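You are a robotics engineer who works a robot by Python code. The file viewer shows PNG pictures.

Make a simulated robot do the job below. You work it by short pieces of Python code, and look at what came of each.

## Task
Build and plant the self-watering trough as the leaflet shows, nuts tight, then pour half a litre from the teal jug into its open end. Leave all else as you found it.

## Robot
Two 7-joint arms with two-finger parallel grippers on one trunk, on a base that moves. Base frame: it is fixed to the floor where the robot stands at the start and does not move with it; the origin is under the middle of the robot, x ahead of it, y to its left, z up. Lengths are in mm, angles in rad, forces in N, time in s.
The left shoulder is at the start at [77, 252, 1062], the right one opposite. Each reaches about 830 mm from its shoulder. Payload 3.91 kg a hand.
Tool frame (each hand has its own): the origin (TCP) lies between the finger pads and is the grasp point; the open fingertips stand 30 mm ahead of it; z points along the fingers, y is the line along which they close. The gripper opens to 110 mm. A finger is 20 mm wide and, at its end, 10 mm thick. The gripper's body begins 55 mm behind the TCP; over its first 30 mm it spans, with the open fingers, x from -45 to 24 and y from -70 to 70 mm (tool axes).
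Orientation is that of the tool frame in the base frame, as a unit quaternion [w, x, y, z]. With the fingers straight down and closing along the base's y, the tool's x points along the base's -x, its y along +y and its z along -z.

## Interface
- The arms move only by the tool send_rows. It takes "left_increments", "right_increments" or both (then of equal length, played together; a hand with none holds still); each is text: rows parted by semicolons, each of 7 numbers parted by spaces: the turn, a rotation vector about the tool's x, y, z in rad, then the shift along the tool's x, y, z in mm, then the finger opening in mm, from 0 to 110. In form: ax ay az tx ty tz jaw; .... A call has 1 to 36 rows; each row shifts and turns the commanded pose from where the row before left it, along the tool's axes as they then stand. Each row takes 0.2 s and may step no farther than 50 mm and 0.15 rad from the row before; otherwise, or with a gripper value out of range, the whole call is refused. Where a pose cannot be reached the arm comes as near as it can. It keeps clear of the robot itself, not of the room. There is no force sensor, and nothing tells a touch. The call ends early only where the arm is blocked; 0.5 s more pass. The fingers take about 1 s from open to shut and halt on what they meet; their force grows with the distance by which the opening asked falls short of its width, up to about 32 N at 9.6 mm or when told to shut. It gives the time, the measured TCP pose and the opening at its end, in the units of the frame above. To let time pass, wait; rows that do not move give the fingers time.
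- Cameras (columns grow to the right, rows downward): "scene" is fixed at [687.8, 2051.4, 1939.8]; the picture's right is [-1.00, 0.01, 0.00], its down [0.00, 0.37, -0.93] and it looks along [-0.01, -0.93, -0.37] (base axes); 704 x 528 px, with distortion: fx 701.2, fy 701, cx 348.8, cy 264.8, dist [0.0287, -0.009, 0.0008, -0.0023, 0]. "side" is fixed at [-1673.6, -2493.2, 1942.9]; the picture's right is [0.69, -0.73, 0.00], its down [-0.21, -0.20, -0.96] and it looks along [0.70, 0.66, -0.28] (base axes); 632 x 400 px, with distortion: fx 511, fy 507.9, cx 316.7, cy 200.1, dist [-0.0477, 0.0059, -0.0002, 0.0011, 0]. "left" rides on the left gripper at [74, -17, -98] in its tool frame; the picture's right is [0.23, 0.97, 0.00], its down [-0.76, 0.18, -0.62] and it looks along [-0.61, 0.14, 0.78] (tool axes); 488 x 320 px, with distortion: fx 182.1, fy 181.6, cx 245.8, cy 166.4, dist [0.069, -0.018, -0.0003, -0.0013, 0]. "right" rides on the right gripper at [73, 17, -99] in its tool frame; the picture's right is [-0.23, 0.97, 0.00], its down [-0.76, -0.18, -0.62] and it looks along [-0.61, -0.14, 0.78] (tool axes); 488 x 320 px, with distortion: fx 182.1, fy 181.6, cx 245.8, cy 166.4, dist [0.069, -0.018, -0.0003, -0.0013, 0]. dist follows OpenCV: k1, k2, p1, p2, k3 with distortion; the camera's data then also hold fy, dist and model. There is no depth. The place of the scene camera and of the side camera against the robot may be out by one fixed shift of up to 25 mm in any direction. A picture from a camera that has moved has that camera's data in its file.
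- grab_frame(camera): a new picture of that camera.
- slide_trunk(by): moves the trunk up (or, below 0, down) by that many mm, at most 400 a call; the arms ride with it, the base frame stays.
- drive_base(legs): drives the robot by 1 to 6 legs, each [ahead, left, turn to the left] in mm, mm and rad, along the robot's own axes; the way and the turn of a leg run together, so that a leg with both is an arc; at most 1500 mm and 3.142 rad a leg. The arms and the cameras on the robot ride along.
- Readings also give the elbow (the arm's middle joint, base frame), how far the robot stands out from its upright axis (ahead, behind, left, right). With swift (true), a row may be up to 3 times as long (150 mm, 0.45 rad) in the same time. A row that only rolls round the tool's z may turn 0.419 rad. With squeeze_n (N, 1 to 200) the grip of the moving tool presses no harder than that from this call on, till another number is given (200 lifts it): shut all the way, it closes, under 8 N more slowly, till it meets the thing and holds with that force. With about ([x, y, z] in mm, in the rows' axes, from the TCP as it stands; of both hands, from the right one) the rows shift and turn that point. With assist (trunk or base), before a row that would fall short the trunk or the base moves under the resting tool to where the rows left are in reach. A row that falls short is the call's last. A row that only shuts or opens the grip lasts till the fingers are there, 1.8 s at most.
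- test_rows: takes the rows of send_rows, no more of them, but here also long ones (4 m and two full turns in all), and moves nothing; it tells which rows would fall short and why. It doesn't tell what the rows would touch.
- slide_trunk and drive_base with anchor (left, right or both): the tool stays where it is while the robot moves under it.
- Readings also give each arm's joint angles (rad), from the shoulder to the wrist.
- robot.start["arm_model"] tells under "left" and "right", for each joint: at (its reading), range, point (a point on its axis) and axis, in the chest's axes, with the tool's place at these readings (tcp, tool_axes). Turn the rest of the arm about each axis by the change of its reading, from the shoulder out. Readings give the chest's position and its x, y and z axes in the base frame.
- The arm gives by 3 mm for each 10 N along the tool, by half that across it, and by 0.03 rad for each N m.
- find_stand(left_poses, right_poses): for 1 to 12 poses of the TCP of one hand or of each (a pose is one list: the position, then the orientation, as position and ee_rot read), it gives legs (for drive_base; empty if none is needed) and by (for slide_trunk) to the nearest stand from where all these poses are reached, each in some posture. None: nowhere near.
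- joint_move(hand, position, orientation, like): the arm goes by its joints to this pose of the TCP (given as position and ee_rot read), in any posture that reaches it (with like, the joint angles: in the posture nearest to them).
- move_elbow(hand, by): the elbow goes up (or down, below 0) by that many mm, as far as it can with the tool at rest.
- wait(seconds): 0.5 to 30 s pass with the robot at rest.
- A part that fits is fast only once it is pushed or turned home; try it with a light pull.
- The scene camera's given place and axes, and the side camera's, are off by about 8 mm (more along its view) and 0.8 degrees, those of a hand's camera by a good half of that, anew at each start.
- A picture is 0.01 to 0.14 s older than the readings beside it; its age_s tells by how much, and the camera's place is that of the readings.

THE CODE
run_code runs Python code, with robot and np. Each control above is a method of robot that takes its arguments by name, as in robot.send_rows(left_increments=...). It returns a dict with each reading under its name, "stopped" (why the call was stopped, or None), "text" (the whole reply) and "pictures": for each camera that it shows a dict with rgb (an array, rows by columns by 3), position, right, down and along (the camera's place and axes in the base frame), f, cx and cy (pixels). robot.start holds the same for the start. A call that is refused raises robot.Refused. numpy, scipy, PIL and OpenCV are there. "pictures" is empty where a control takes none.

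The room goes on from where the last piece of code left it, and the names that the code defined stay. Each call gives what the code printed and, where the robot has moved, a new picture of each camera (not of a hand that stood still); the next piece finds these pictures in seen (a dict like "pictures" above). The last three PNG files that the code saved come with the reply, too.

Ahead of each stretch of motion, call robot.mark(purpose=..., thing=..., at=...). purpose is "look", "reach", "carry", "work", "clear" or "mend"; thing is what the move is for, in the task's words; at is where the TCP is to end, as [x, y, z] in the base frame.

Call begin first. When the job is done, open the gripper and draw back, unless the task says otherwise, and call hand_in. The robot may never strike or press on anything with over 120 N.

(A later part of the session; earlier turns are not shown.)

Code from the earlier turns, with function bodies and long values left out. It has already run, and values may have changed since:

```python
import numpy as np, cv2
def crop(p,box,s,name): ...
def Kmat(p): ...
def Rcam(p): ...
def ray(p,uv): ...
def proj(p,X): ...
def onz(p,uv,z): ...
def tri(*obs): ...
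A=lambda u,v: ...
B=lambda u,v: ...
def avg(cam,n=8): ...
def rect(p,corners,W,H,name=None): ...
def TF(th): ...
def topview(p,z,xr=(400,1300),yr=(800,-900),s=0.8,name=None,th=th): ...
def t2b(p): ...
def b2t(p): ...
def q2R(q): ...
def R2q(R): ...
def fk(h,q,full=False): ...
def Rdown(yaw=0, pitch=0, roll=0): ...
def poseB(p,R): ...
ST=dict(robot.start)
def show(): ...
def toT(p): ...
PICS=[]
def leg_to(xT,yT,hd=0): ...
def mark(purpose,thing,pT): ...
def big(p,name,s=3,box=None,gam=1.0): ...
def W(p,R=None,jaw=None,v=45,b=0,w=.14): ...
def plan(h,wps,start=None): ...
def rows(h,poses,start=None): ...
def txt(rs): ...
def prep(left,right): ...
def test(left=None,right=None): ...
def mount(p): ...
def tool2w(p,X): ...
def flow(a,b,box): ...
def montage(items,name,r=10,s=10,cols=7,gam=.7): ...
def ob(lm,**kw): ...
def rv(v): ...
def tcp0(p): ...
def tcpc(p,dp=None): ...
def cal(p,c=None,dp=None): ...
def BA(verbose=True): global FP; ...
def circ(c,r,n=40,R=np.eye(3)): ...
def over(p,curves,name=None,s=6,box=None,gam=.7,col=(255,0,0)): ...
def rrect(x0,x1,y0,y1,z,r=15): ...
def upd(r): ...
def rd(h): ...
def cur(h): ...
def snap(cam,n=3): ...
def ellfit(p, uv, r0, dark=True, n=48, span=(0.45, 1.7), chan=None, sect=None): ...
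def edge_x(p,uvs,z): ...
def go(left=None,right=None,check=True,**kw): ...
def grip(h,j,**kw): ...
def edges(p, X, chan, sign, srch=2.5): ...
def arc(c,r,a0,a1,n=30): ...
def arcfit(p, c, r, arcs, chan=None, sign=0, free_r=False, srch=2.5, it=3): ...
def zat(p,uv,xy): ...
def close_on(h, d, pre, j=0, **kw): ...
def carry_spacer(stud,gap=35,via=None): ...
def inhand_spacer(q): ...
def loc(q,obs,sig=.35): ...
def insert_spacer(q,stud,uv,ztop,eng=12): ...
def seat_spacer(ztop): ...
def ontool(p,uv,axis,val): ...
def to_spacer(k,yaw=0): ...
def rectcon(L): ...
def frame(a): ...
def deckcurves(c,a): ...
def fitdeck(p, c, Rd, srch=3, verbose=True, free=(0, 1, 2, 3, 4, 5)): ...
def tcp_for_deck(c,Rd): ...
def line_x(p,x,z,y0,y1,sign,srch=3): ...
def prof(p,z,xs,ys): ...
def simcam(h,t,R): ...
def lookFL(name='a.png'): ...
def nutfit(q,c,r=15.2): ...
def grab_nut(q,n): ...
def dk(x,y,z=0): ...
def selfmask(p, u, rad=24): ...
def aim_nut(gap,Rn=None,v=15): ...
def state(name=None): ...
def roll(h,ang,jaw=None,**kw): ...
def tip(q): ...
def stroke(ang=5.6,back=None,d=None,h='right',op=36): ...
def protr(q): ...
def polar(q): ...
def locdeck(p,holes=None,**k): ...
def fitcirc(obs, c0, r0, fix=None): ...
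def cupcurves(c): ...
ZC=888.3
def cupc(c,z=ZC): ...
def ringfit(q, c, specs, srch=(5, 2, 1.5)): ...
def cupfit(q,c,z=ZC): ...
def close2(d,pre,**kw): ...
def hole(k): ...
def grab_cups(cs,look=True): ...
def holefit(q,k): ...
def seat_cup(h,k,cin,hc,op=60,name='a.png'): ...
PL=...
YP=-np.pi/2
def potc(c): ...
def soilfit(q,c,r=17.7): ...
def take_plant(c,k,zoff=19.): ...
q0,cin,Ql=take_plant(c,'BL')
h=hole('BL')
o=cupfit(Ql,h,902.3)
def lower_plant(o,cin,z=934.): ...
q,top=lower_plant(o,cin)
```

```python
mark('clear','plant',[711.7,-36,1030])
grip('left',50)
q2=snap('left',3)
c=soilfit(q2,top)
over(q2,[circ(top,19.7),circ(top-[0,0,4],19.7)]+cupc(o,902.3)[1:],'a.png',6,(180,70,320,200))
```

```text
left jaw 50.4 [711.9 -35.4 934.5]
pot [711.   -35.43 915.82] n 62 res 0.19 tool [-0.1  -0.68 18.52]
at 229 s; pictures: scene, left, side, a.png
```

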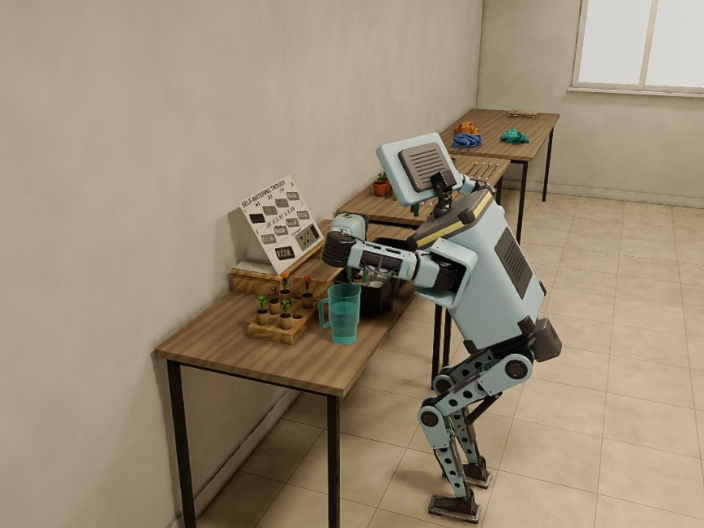

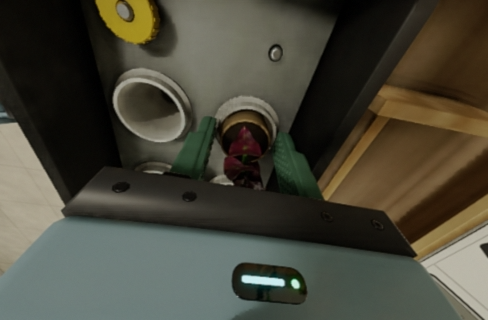

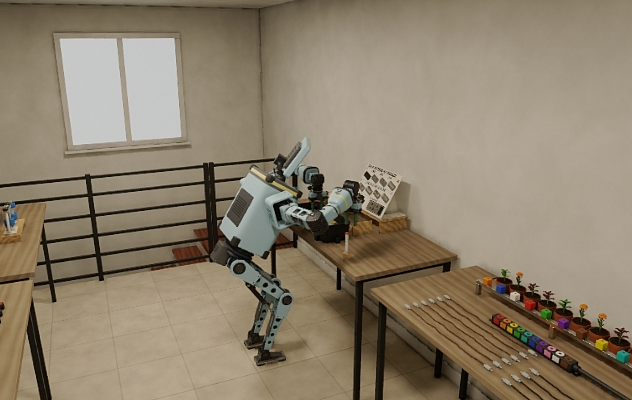

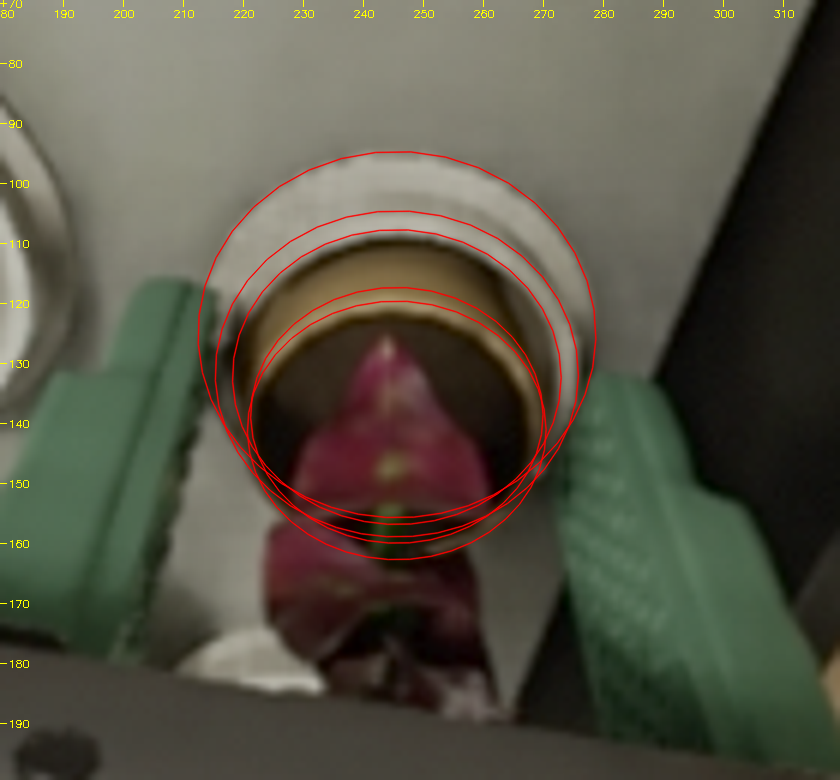

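```python
PT={'oF':[826.4,149,902.3],'oB':[911.5,149.5,902.3],'pB':[911,234.2,902.3],'gF':[825.5,318.5,902.3],'gB':[910.5,318,902.3]}
def to_plant(n,zup=1032):
    c=np.array(PT[n],float); t=cur('left')[0]
    mark('reach','plant',[c[0],c[1],922])
    go(left=[W([t[0],t[1],t[2]+30],v=25,b=5),W([t[0],t[1],zup+8],v=40,b=18),W([c[0],c[1],zup],Rdown(YP),jaw=60,b=15),W([c[0],c[1],1005],v=30)])
    q=snap('left',3); c=soilfit(q,c); return q,c
q,c=to_plant('oF')
over(q,[circ(c,19.7),circ(c,17.7)],'a.png',5,(150,30,350,210))
```

```text
left 9 rows at [ 826.5  149.  1004.2] err [ 0.1  0.  -0.8] rot [-3. -1.  1.] jaw 60.2 t 231.3
pot [826.04 149.03 902.3 ] n 67 res 0.34 tool [  0.39  -0.17 102.22]
at 231 s; pictures: scene, left, side, a.png
```

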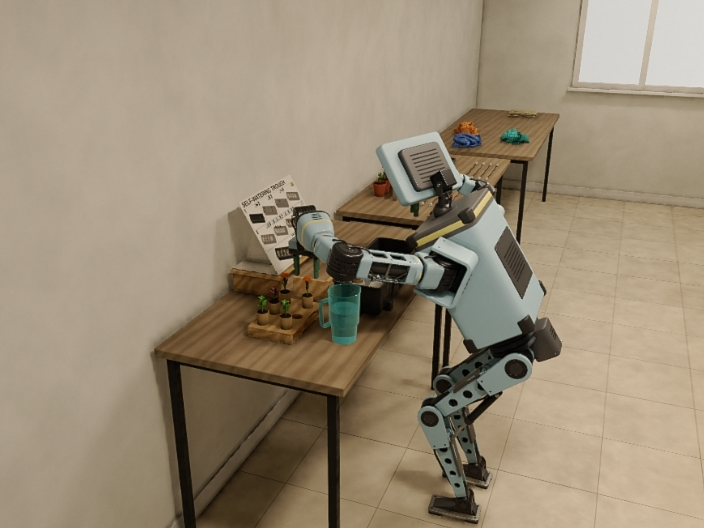

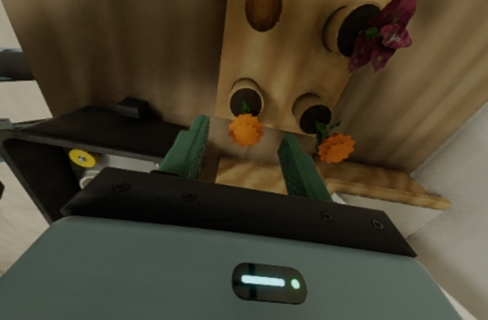

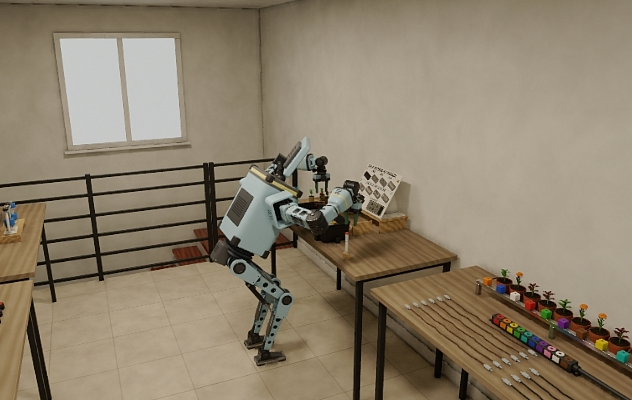

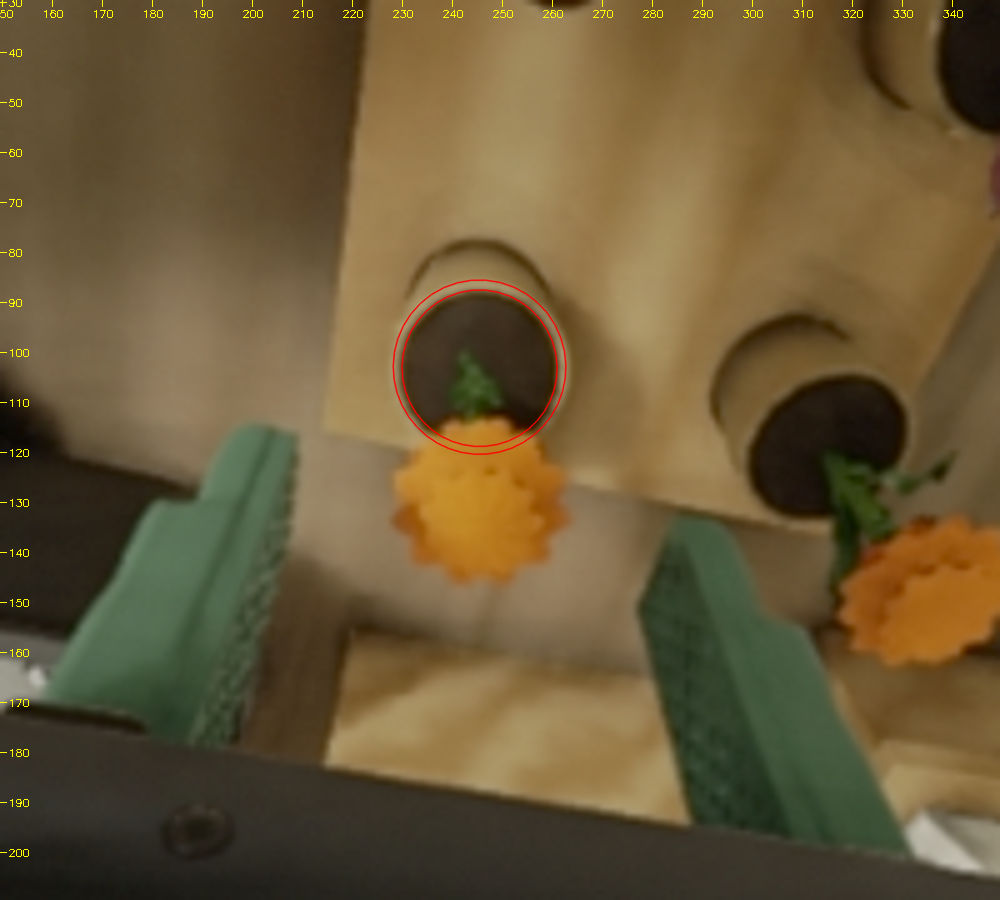

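```python
def take_plant(c,k,zoff=20.):
    go(left=[W([c[0],c[1],902.3+zoff+25],Rdown(YP),v=30),W([c[0],c[1],902.3+zoff],v=14)])
    q=snap('left'); c=soilfit(q,c)
    d=np.r_[c[:2],902.3+zoff]-cur('left')[0]; assert np.abs(d).max()<7,d
    close2({'left':d},50,squeeze_n=11)
    q=snap('left'); c=soilfit(q,c); t,R=tcpc(q); cin=R.T@(c-t); h=hole(k)
    assert 33<ST['left_opening']<42
    mark('carry','plant',[h[0],h[1],935])
    go(left=[W(t+[0,0,50],v=22,b=10),W([t[0],t[1],1097],b=30),W([h[0],h[1],1097],Rdown(YP),b=25),W([h[0],h[1],1025],v=30)])
    q=snap('left',4); t,R=tcpc(q); c=soilfit(q,t+R@cin); cin=R.T@(c-t)
    o=cupfit(q,h,902.3)
    over(q,[circ(c,19.7),circ(c-[0,0,76],13)]+cupc(o,902.3)[1:],'a.png',5,(150,30,350,210))
    return q,cin,o
q,cin,o=take_plant(c,'BM'); print(hole('BM'),cin)
```

```text
left 4 rows at [825.5 149.2 923.5] err [-0.6  0.2  1.2] rot [0. 0. 1.] jaw 60.2 t 232.6
pot [827.01 149.48 902.3 ] n 83 res 0.75 tool [ 0.11  1.2  21.55]
left jaw 40.0 [826.2 148.8 922.6]
pot [826.45 148.15 902.3 ] n 73 res 0.72 tool [-0.09 -0.16 20.95]
left 14 rows at [ 709.  -121.4 1022.2] err [-1.3  0.4 -2.8] rot [ 4. -1.  1.] jaw 39.7 t 237.6
pot [ 709.17 -121.44 1001.42] n 78 res 0.66 tool [-0.28  0.1  20.95]
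left cup [ 711.01 -120.24  902.3 ] 0.47 tool [  0.42   1.92 120.07]
[ 710.3  -121.82  888.5 ] [-0.28  0.1  20.95]
at 238 s; pictures: scene, left, side, a.png
```

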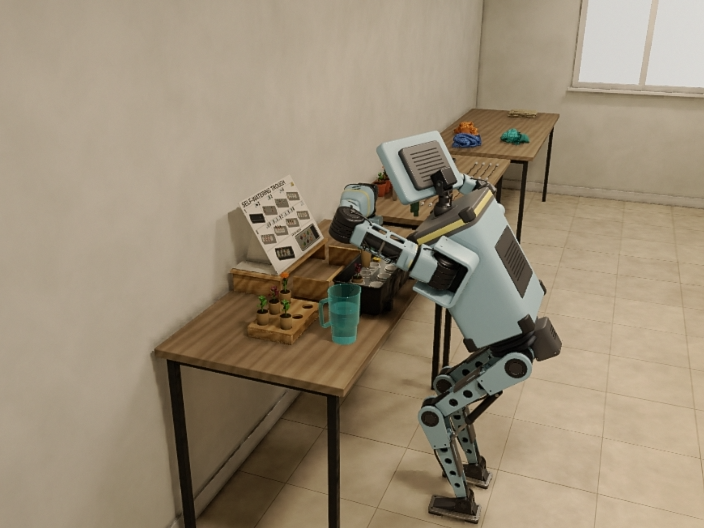

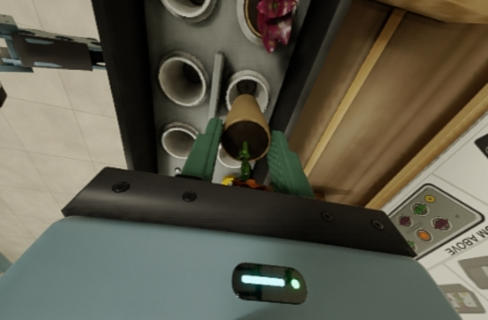

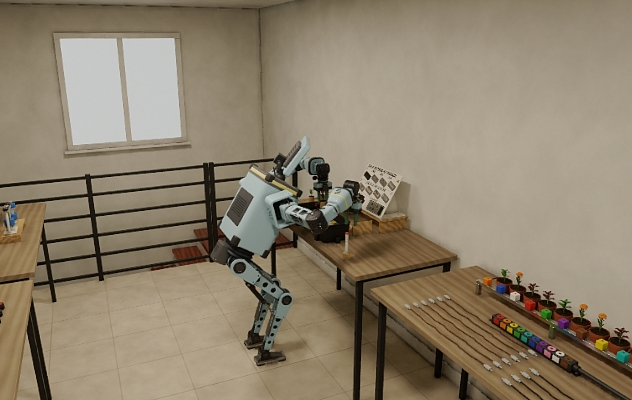

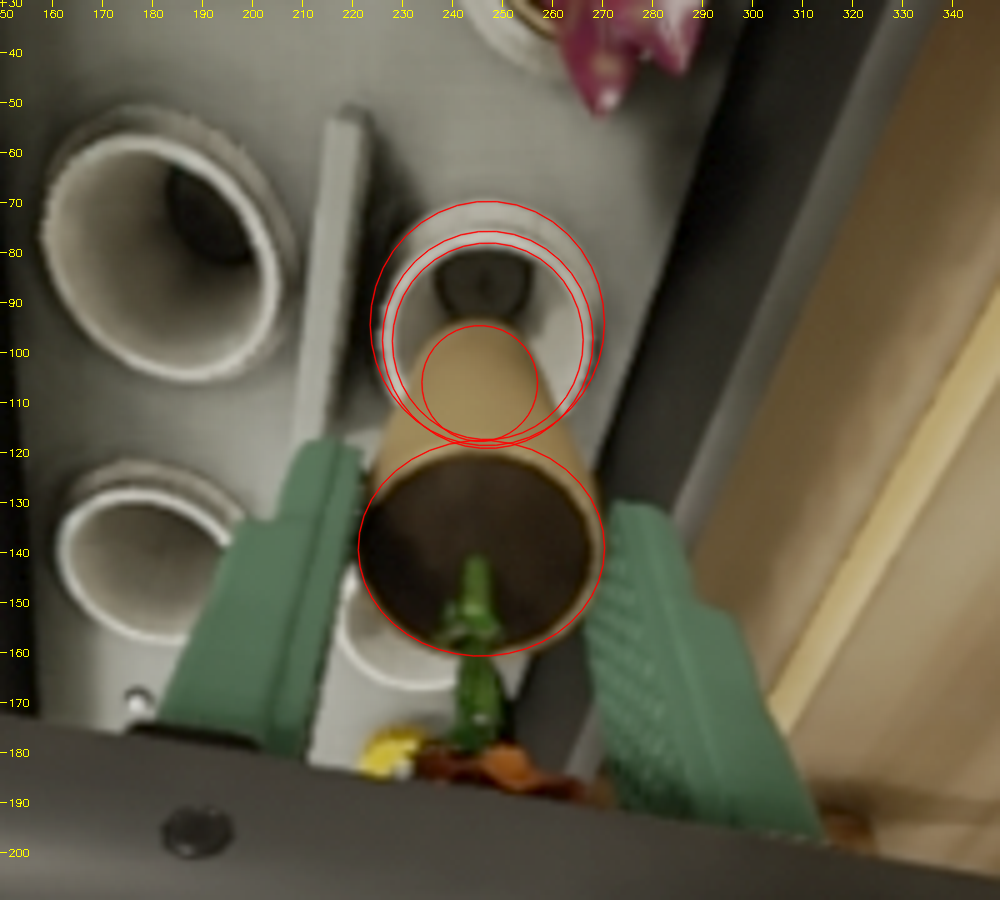

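```python
def set_plant(o,cin,jaw=50):
    q,top=lower_plant(o,cin,max(933.8,914.8+cin[2]))
    over(q,[circ(top,19.7)]+cupc(o,902.3)[1:],'a.png',5,(150,50,350,210))
    assert abs(top[2]-914.8)<2.5 and np.abs(top[:2]-o[:2]).max()<3
    mark('clear','plant',[top[0],top[1],1030])
    grip('left',jaw)
    q2=snap('left',3); c=soilfit(q2,top)
    over(q2,[circ(top,19.7)]+cupc(o,902.3)[1:],'b.png',5,(150,50,350,210))
set_plant(o,cin,44.5)
```

```text
left 5 rows at [ 712.4 -121.6  934.2] err [ 1.5 -1.6 -1.6] rot [-1. -4. -5.] jaw 39.7 t 239.0
top [ 712.4 -121.2  913.7] cup [ 711.  -120.2  902.3]
left jaw 44.7 [ 712.4 -121.6  934.2]
pot [ 712.65 -120.35  913.69] n 78 res 0.49 tool [ 0.57  0.3  20.91]
at 240 s; pictures: scene, left, side, a.png, b.png
```

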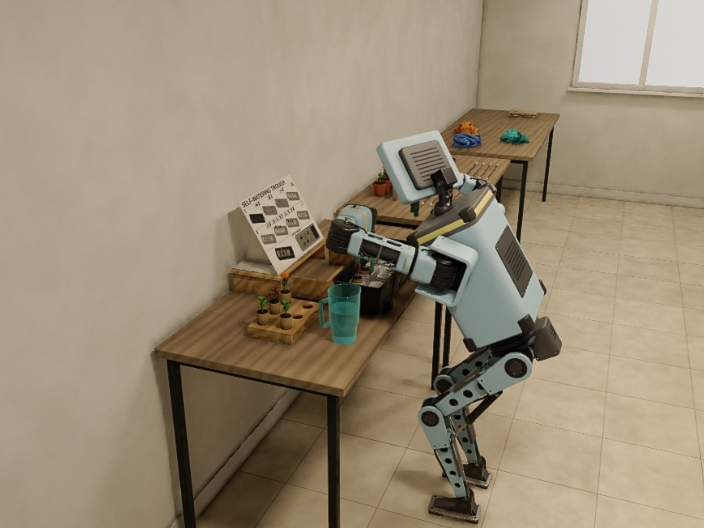

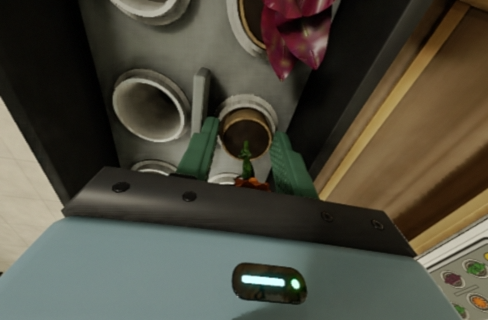

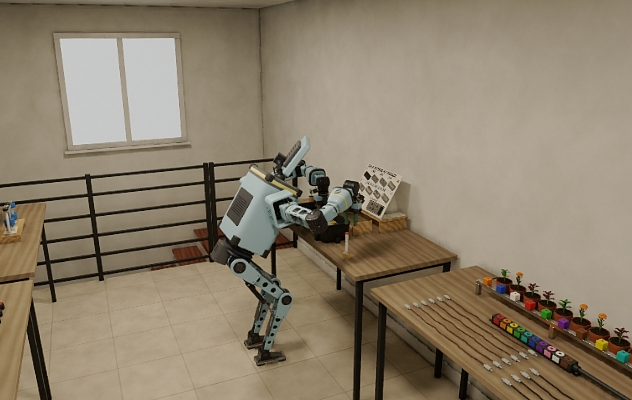

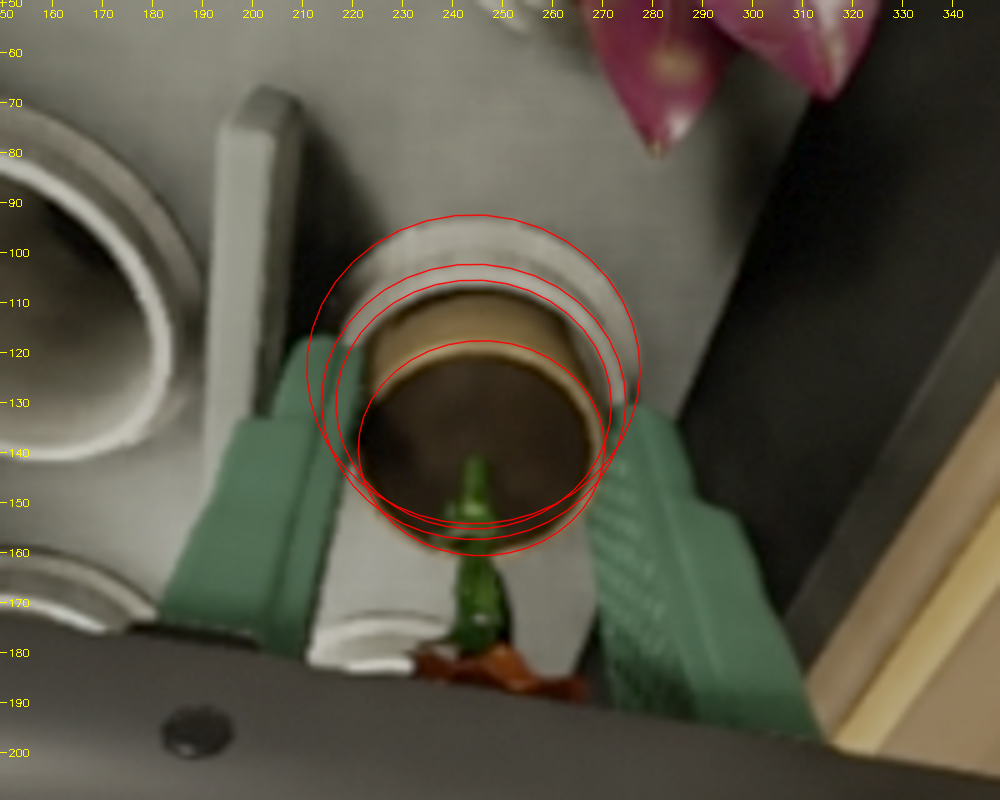

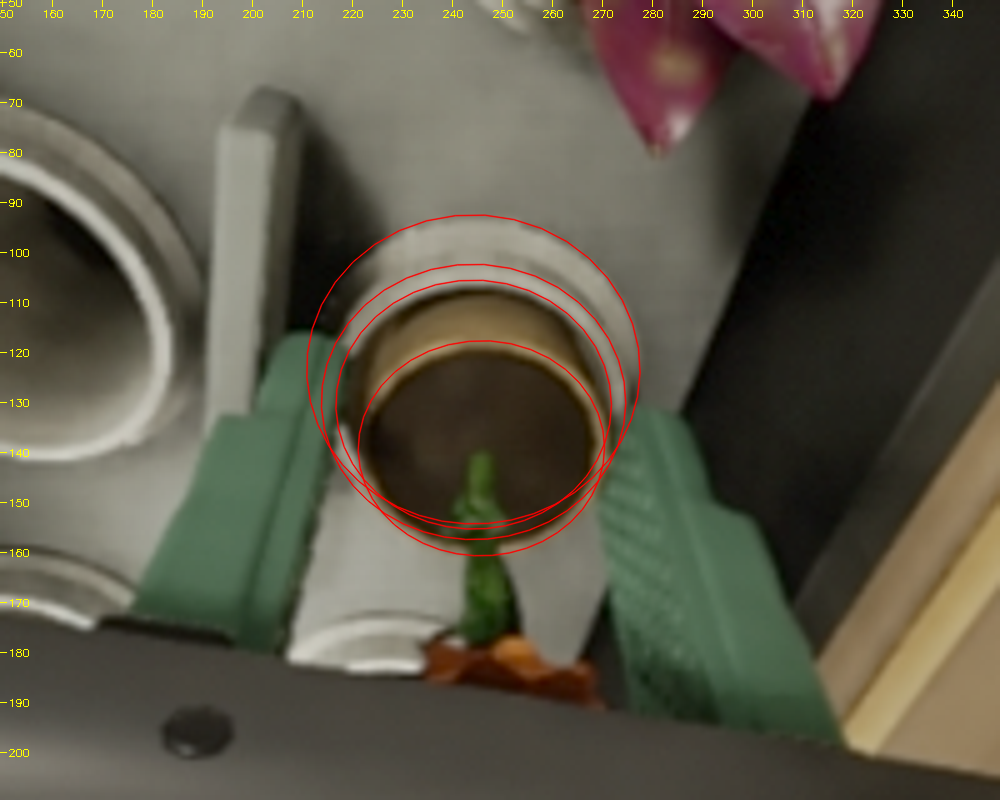

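```python
def to_plant(n,zup=1032):
    c=np.array(PT[n],float); t=cur('left')[0]
    mark('reach','plant',[c[0],c[1],922])
    go(left=[W([t[0],t[1],t[2]+14],v=14),W([t[0],t[1],t[2]+45],jaw=54,v=30),W([t[0],t[1],zup+8],v=40,b=15),W([c[0],c[1],zup],Rdown(YP),jaw=60,b=15),W([c[0],c[1],1005],v=30)])
    q=snap('left',3); c=soilfit(q,c); over(q,[circ(c,19.7),circ(c,17.7)],'a.png',5,(150,30,350,210)); show(); return q,c
q,c=to_plant('gF')
```

```text
left 16 rows at [ 827.2  319.4 1006.2] err [1.7 0.9 1.2] rot [-1.  3. -4.] jaw 59.9 t 243.3
pot [825.56 318.57 902.3 ] n 51 res 0.35 tool [ -0.85  -0.57 103.73]
left [ 826.5  319.3 1006. ] z [-0.  0. -1.] y [ 1. -0. -0.] jaw 59.9 q [2.438, 1.054, -1.621, 1.461, 1.702, -1.805, -1.159] elb [ 544.  415. 1121.]
right [ 661.2 -586.7 1023. ] z [ 0.01 -0.   -1.  ] y [ 0.51 -0.86  0.01] jaw 44.4 q [2.346, 1.525, -1.319, 1.991, -1.365, 1.984, -0.026] elb [ 406. -700. 1084.]
base [ 288.3 -113.9    0. ] -0.003 chest [ 344. -114. 1076.] t 243.3
at 243 s; pictures: scene, left, side, a.png
```

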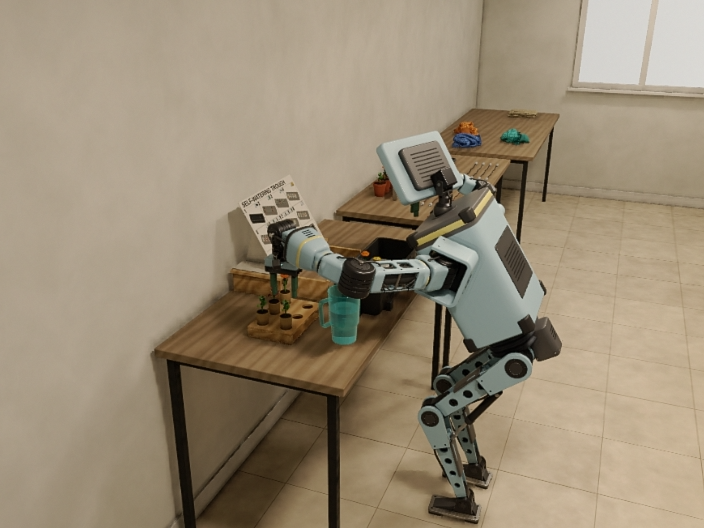

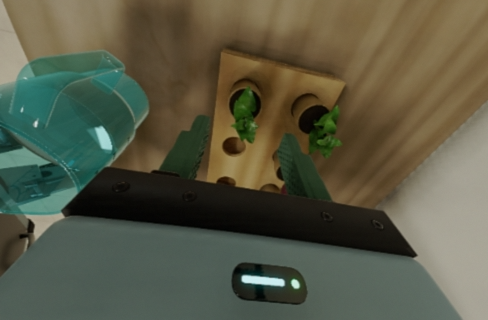

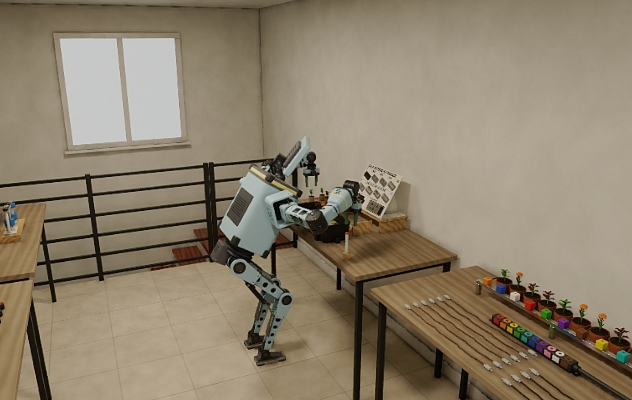

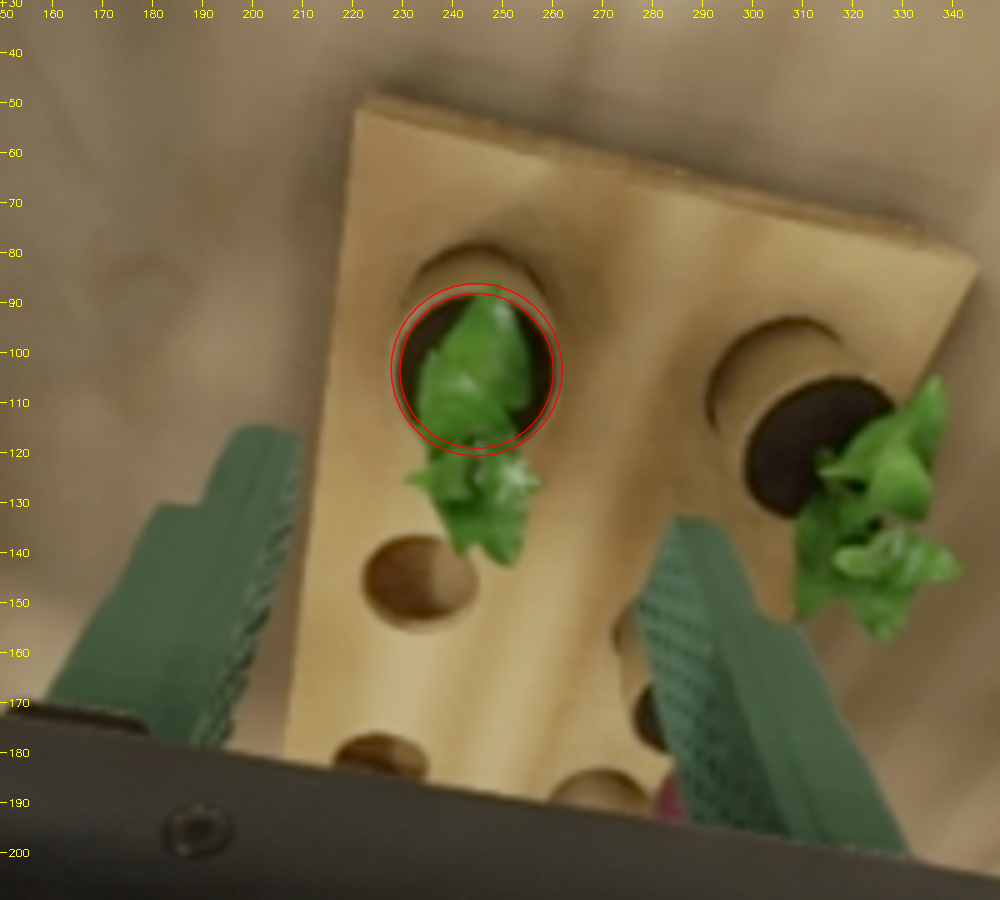

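```python
JG1=q
h=hole('BR'); t=cur('left')[0]
test(left=[W([t[0],t[1],1097],b=30),W([h[0],h[1],1097],Rdown(YP),b=25),W([h[0],h[1],935],v=45)])
h=hole('FR')
test(left=[W([t[0],t[1],1097],b=30),W([h[0],h[1],1097],Rdown(YP),b=25),W([h[0],h[1],935],v=45)])
```

```text
18 rows: every row is in reach
18 rows: every row is in reach
at 243 s; pictures: scene, side
```

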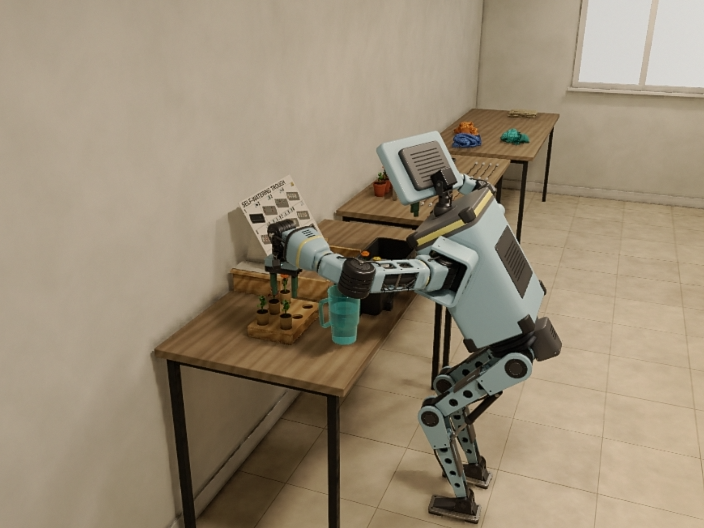

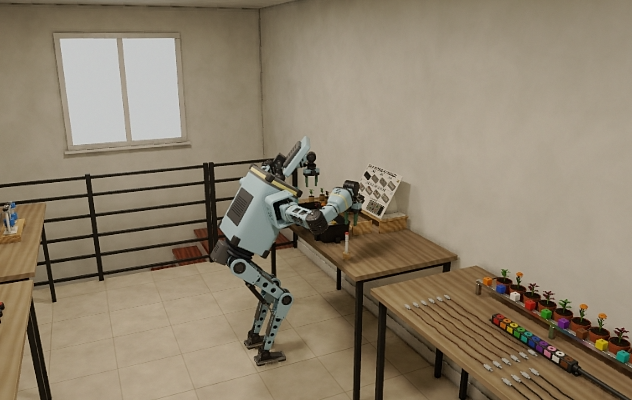

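```python
n0=len(PICS)
q,cin,o=take_plant(c,'BR'); print(hole('BR'),cin); JG2=PICS[n0]
big(JG2,'b.png',3,(0,0,244,320),.8)
```

```text
left 4 rows at [826.3 319.3 922.2] err [ 0.7  0.7 -0.1] rot [-1.  3. -2.] jaw 59.9 t 244.5
pot [826.2  319.25 902.3 ] n 67 res 0.59 tool [-0.02 -0.2  19.59]
left jaw 40.0 [825.4 318.9 921.1]
pot [824.39 319.53 902.3 ] n 58 res 0.58 tool [ 0.78 -0.68 18.92]
left 19 rows at [ 707.1 -207.5 1024.1] err [-2.3 -0.7 -0.9] rot [-5. -4. -2.] jaw 39.8 t 251.1
pot [ 706.68 -206.29 1005.55] n 60 res 0.7 tool [ 0.97 -0.2  18.92]
left cup [ 710.16 -205.78  902.3 ] 0.28 tool [  1.76   3.03 122.17]
[ 709.36 -206.81  888.5 ] [ 0.97 -0.2  18.92]
at 251 s; pictures: scene, left, side, a.png, b.png
```

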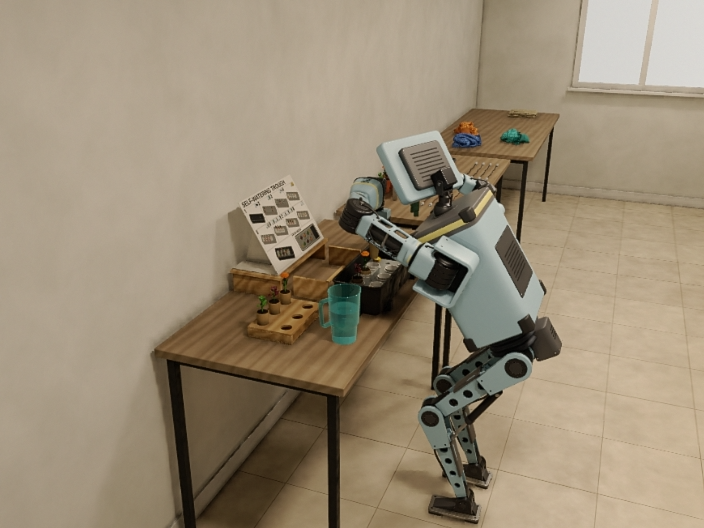

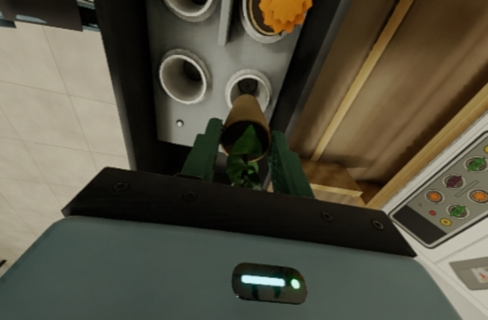

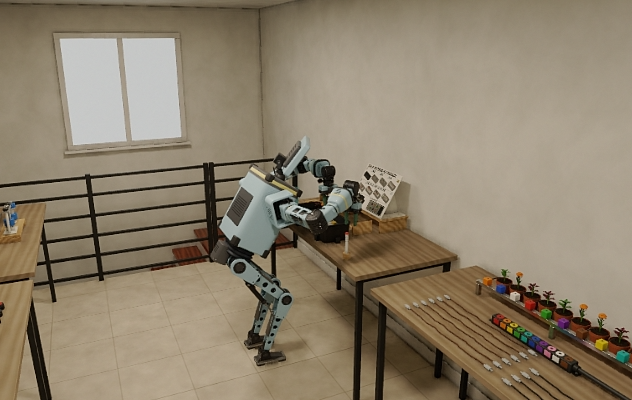

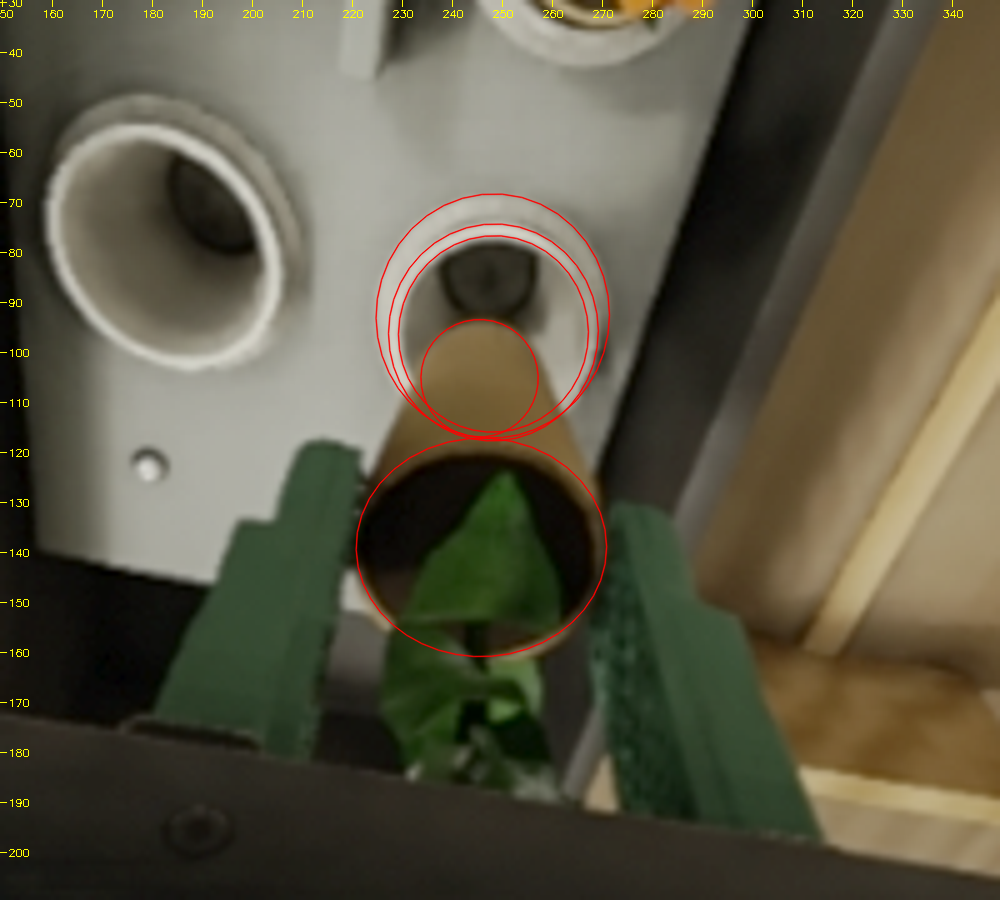

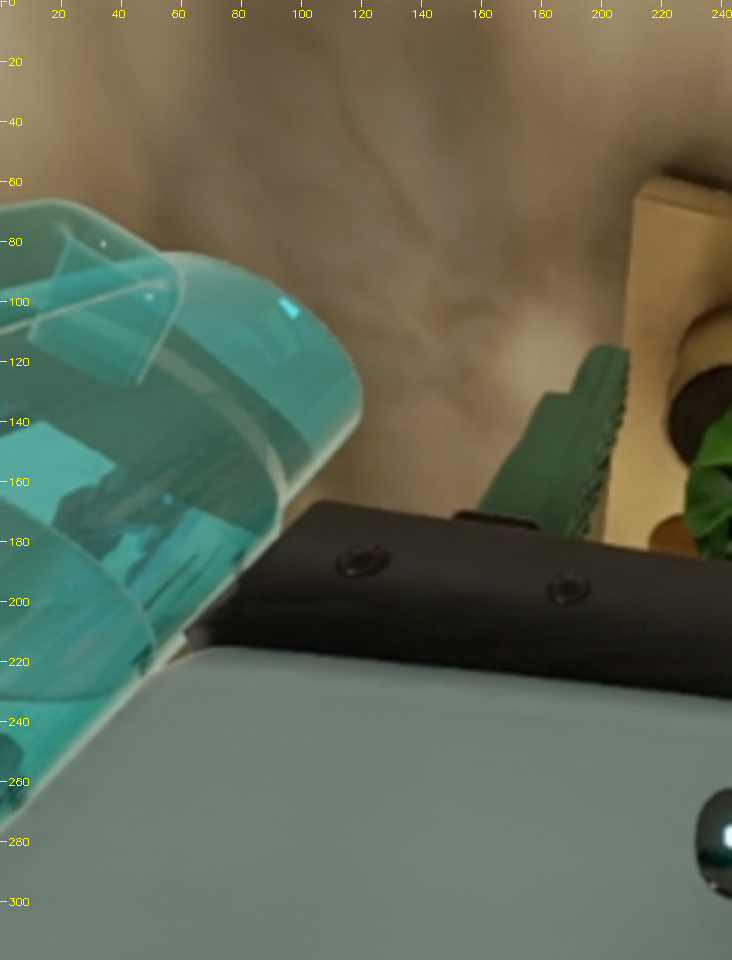

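```python
o[0]-=1.0
set_plant(o,cin,50)
```

```text
left 6 rows at [ 708.8 -206.1  935.5] err [-0.6  0.7  1.7] rot [-2. -3. -2.] jaw 39.8 t 252.5
top [ 708.9 -204.5  916.3] cup [ 709.2 -205.8  902.3]
left jaw 49.8 [ 708.8 -206.2  935.6]
pot [ 709.32 -203.72  916.27] n 63 res 0.21 tool [ 1.86  0.22 19.05]
at 253 s; pictures: scene, left, side, a.png, b.png
```

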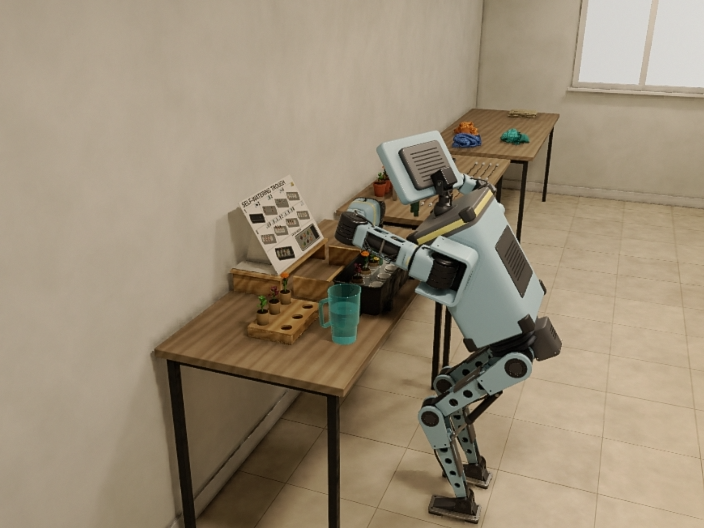

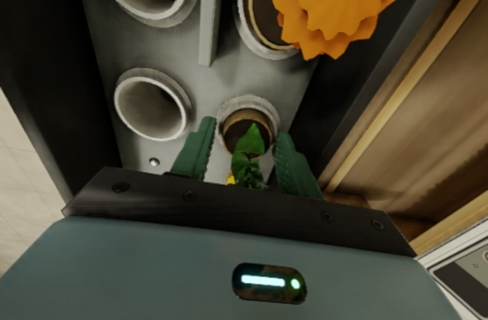

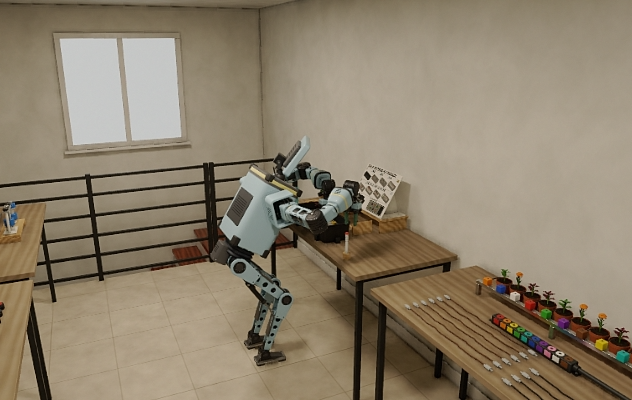

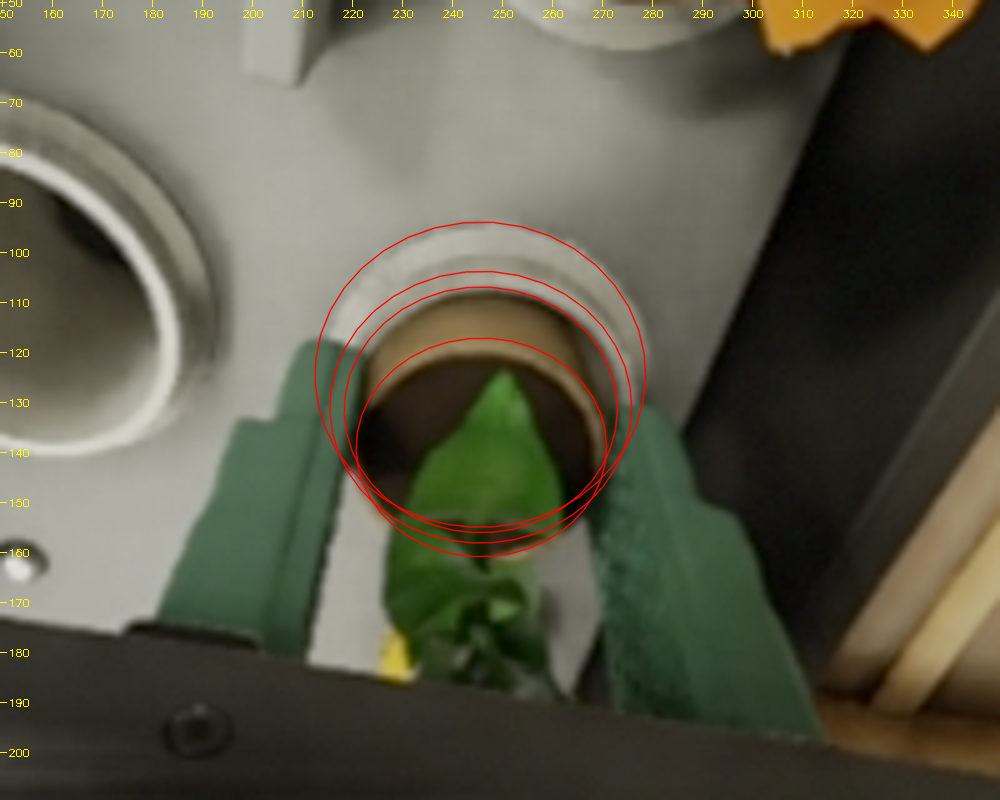

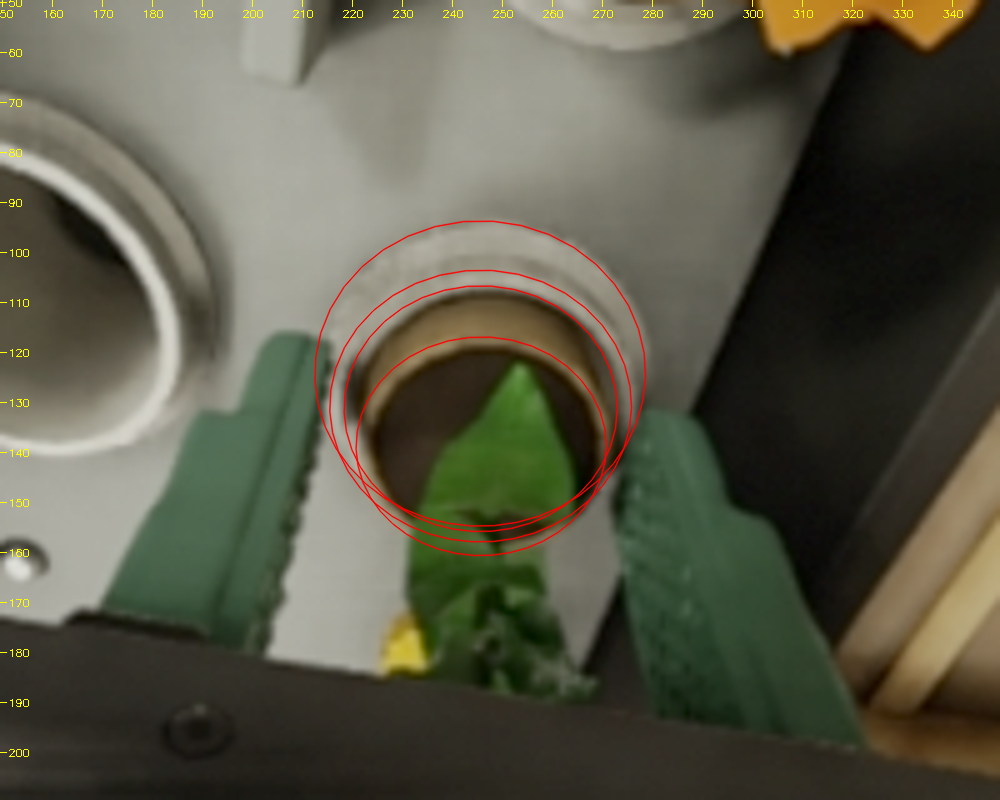

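```python
q,c=to_plant('gB'); JG3=q
```

```text
left 18 rows at [ 911.3  318.7 1008.7] err [0.8 0.7 3.7] rot [ 0.  0. -4.] jaw 59.9 t 257.3
pot [910.79 318.   902.3 ] n 41 res 0.11 tool [ -0.96  -0.8  106.21]
left [ 911.7  318.9 1008.5] z [-0.  0. -1.] y [ 1. -0. -0.] jaw 59.9 q [2.429, 0.768, -1.703, 0.965, 1.703, -1.754, -1.381] elb [ 608.  347. 1136.]
right [ 661.3 -586.9 1023.2] z [ 0.01 -0.   -1.  ] y [ 0.51 -0.86  0.01] jaw 44.4 q [2.339, 1.524, -1.307, 1.99, -1.365, 1.988, -0.026] elb [ 405. -697. 1082.]
base [ 288.2 -113.9    0. ] -0.003 chest [ 345. -113. 1074.] t 257.3
at 257 s; pictures: scene, left, side, a.png
```

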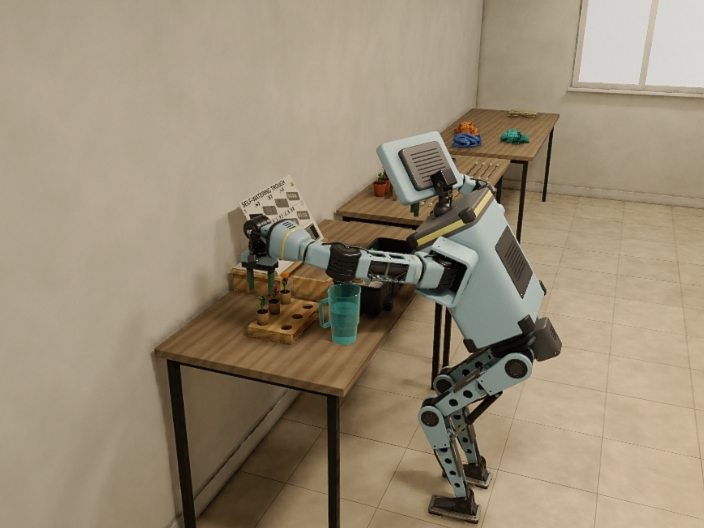

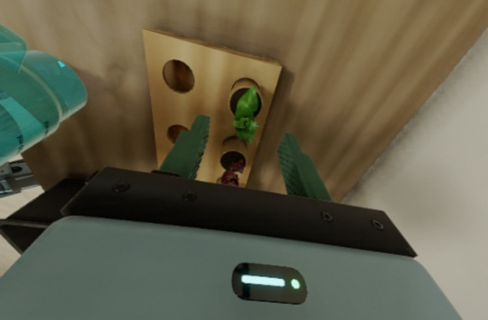

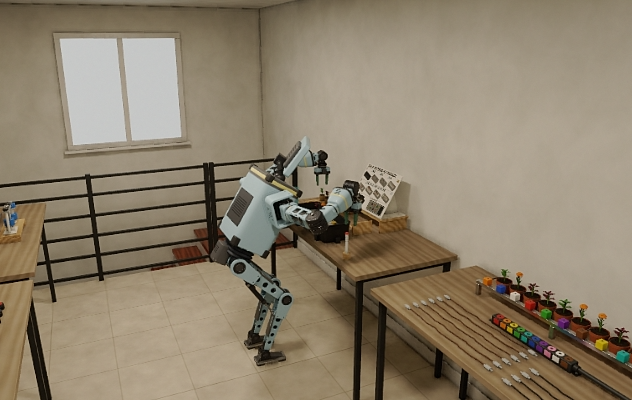

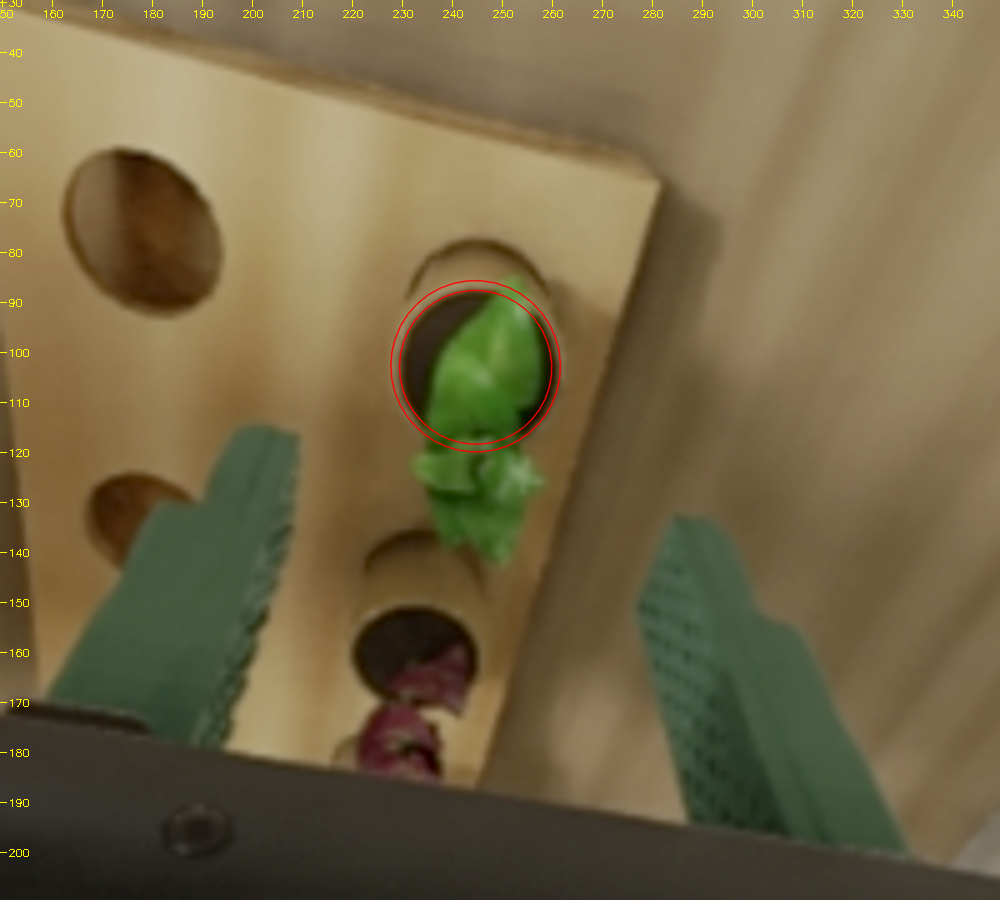

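```python
n0=len(PICS)
q,cin,o=take_plant(c,'FL',21.2); print(hole('FL'),cin); JG4=PICS[n0]; JG5=q
```

```text
left 4 rows at [910.6 316.5 921.8] err [-0.2 -1.5 -1.7] rot [ 0.  0. -4.] jaw 59.9 t 258.7
pot [911.6  318.86 902.3 ] n 52 res 0.35 tool [ 2.34  0.62 18.84]
left jaw 39.5 [910.3 319.1 923.1]
pot [910.32 320.05 902.3 ] n 41 res 0.31 tool [ 0.61 -0.18 20.8 ]
left 17 rows at [ 636.   -35.9 1024.9] err [ 0.8  0.1 -0.1] rot [ 4.  2. -5.] jaw 39.5 t 264.5
pot [ 635.53  -35.37 1004.25] n 48 res 0.35 tool [ 0.53 -0.59 20.8 ]
left cup [634.35 -35.09 902.3 ] 0.28 tool [  0.45  -1.46 122.76]
[635.24 -35.99 888.5 ] [ 0.53 -0.59 20.8 ]
at 265 s; pictures: scene, left, side, a.png
```

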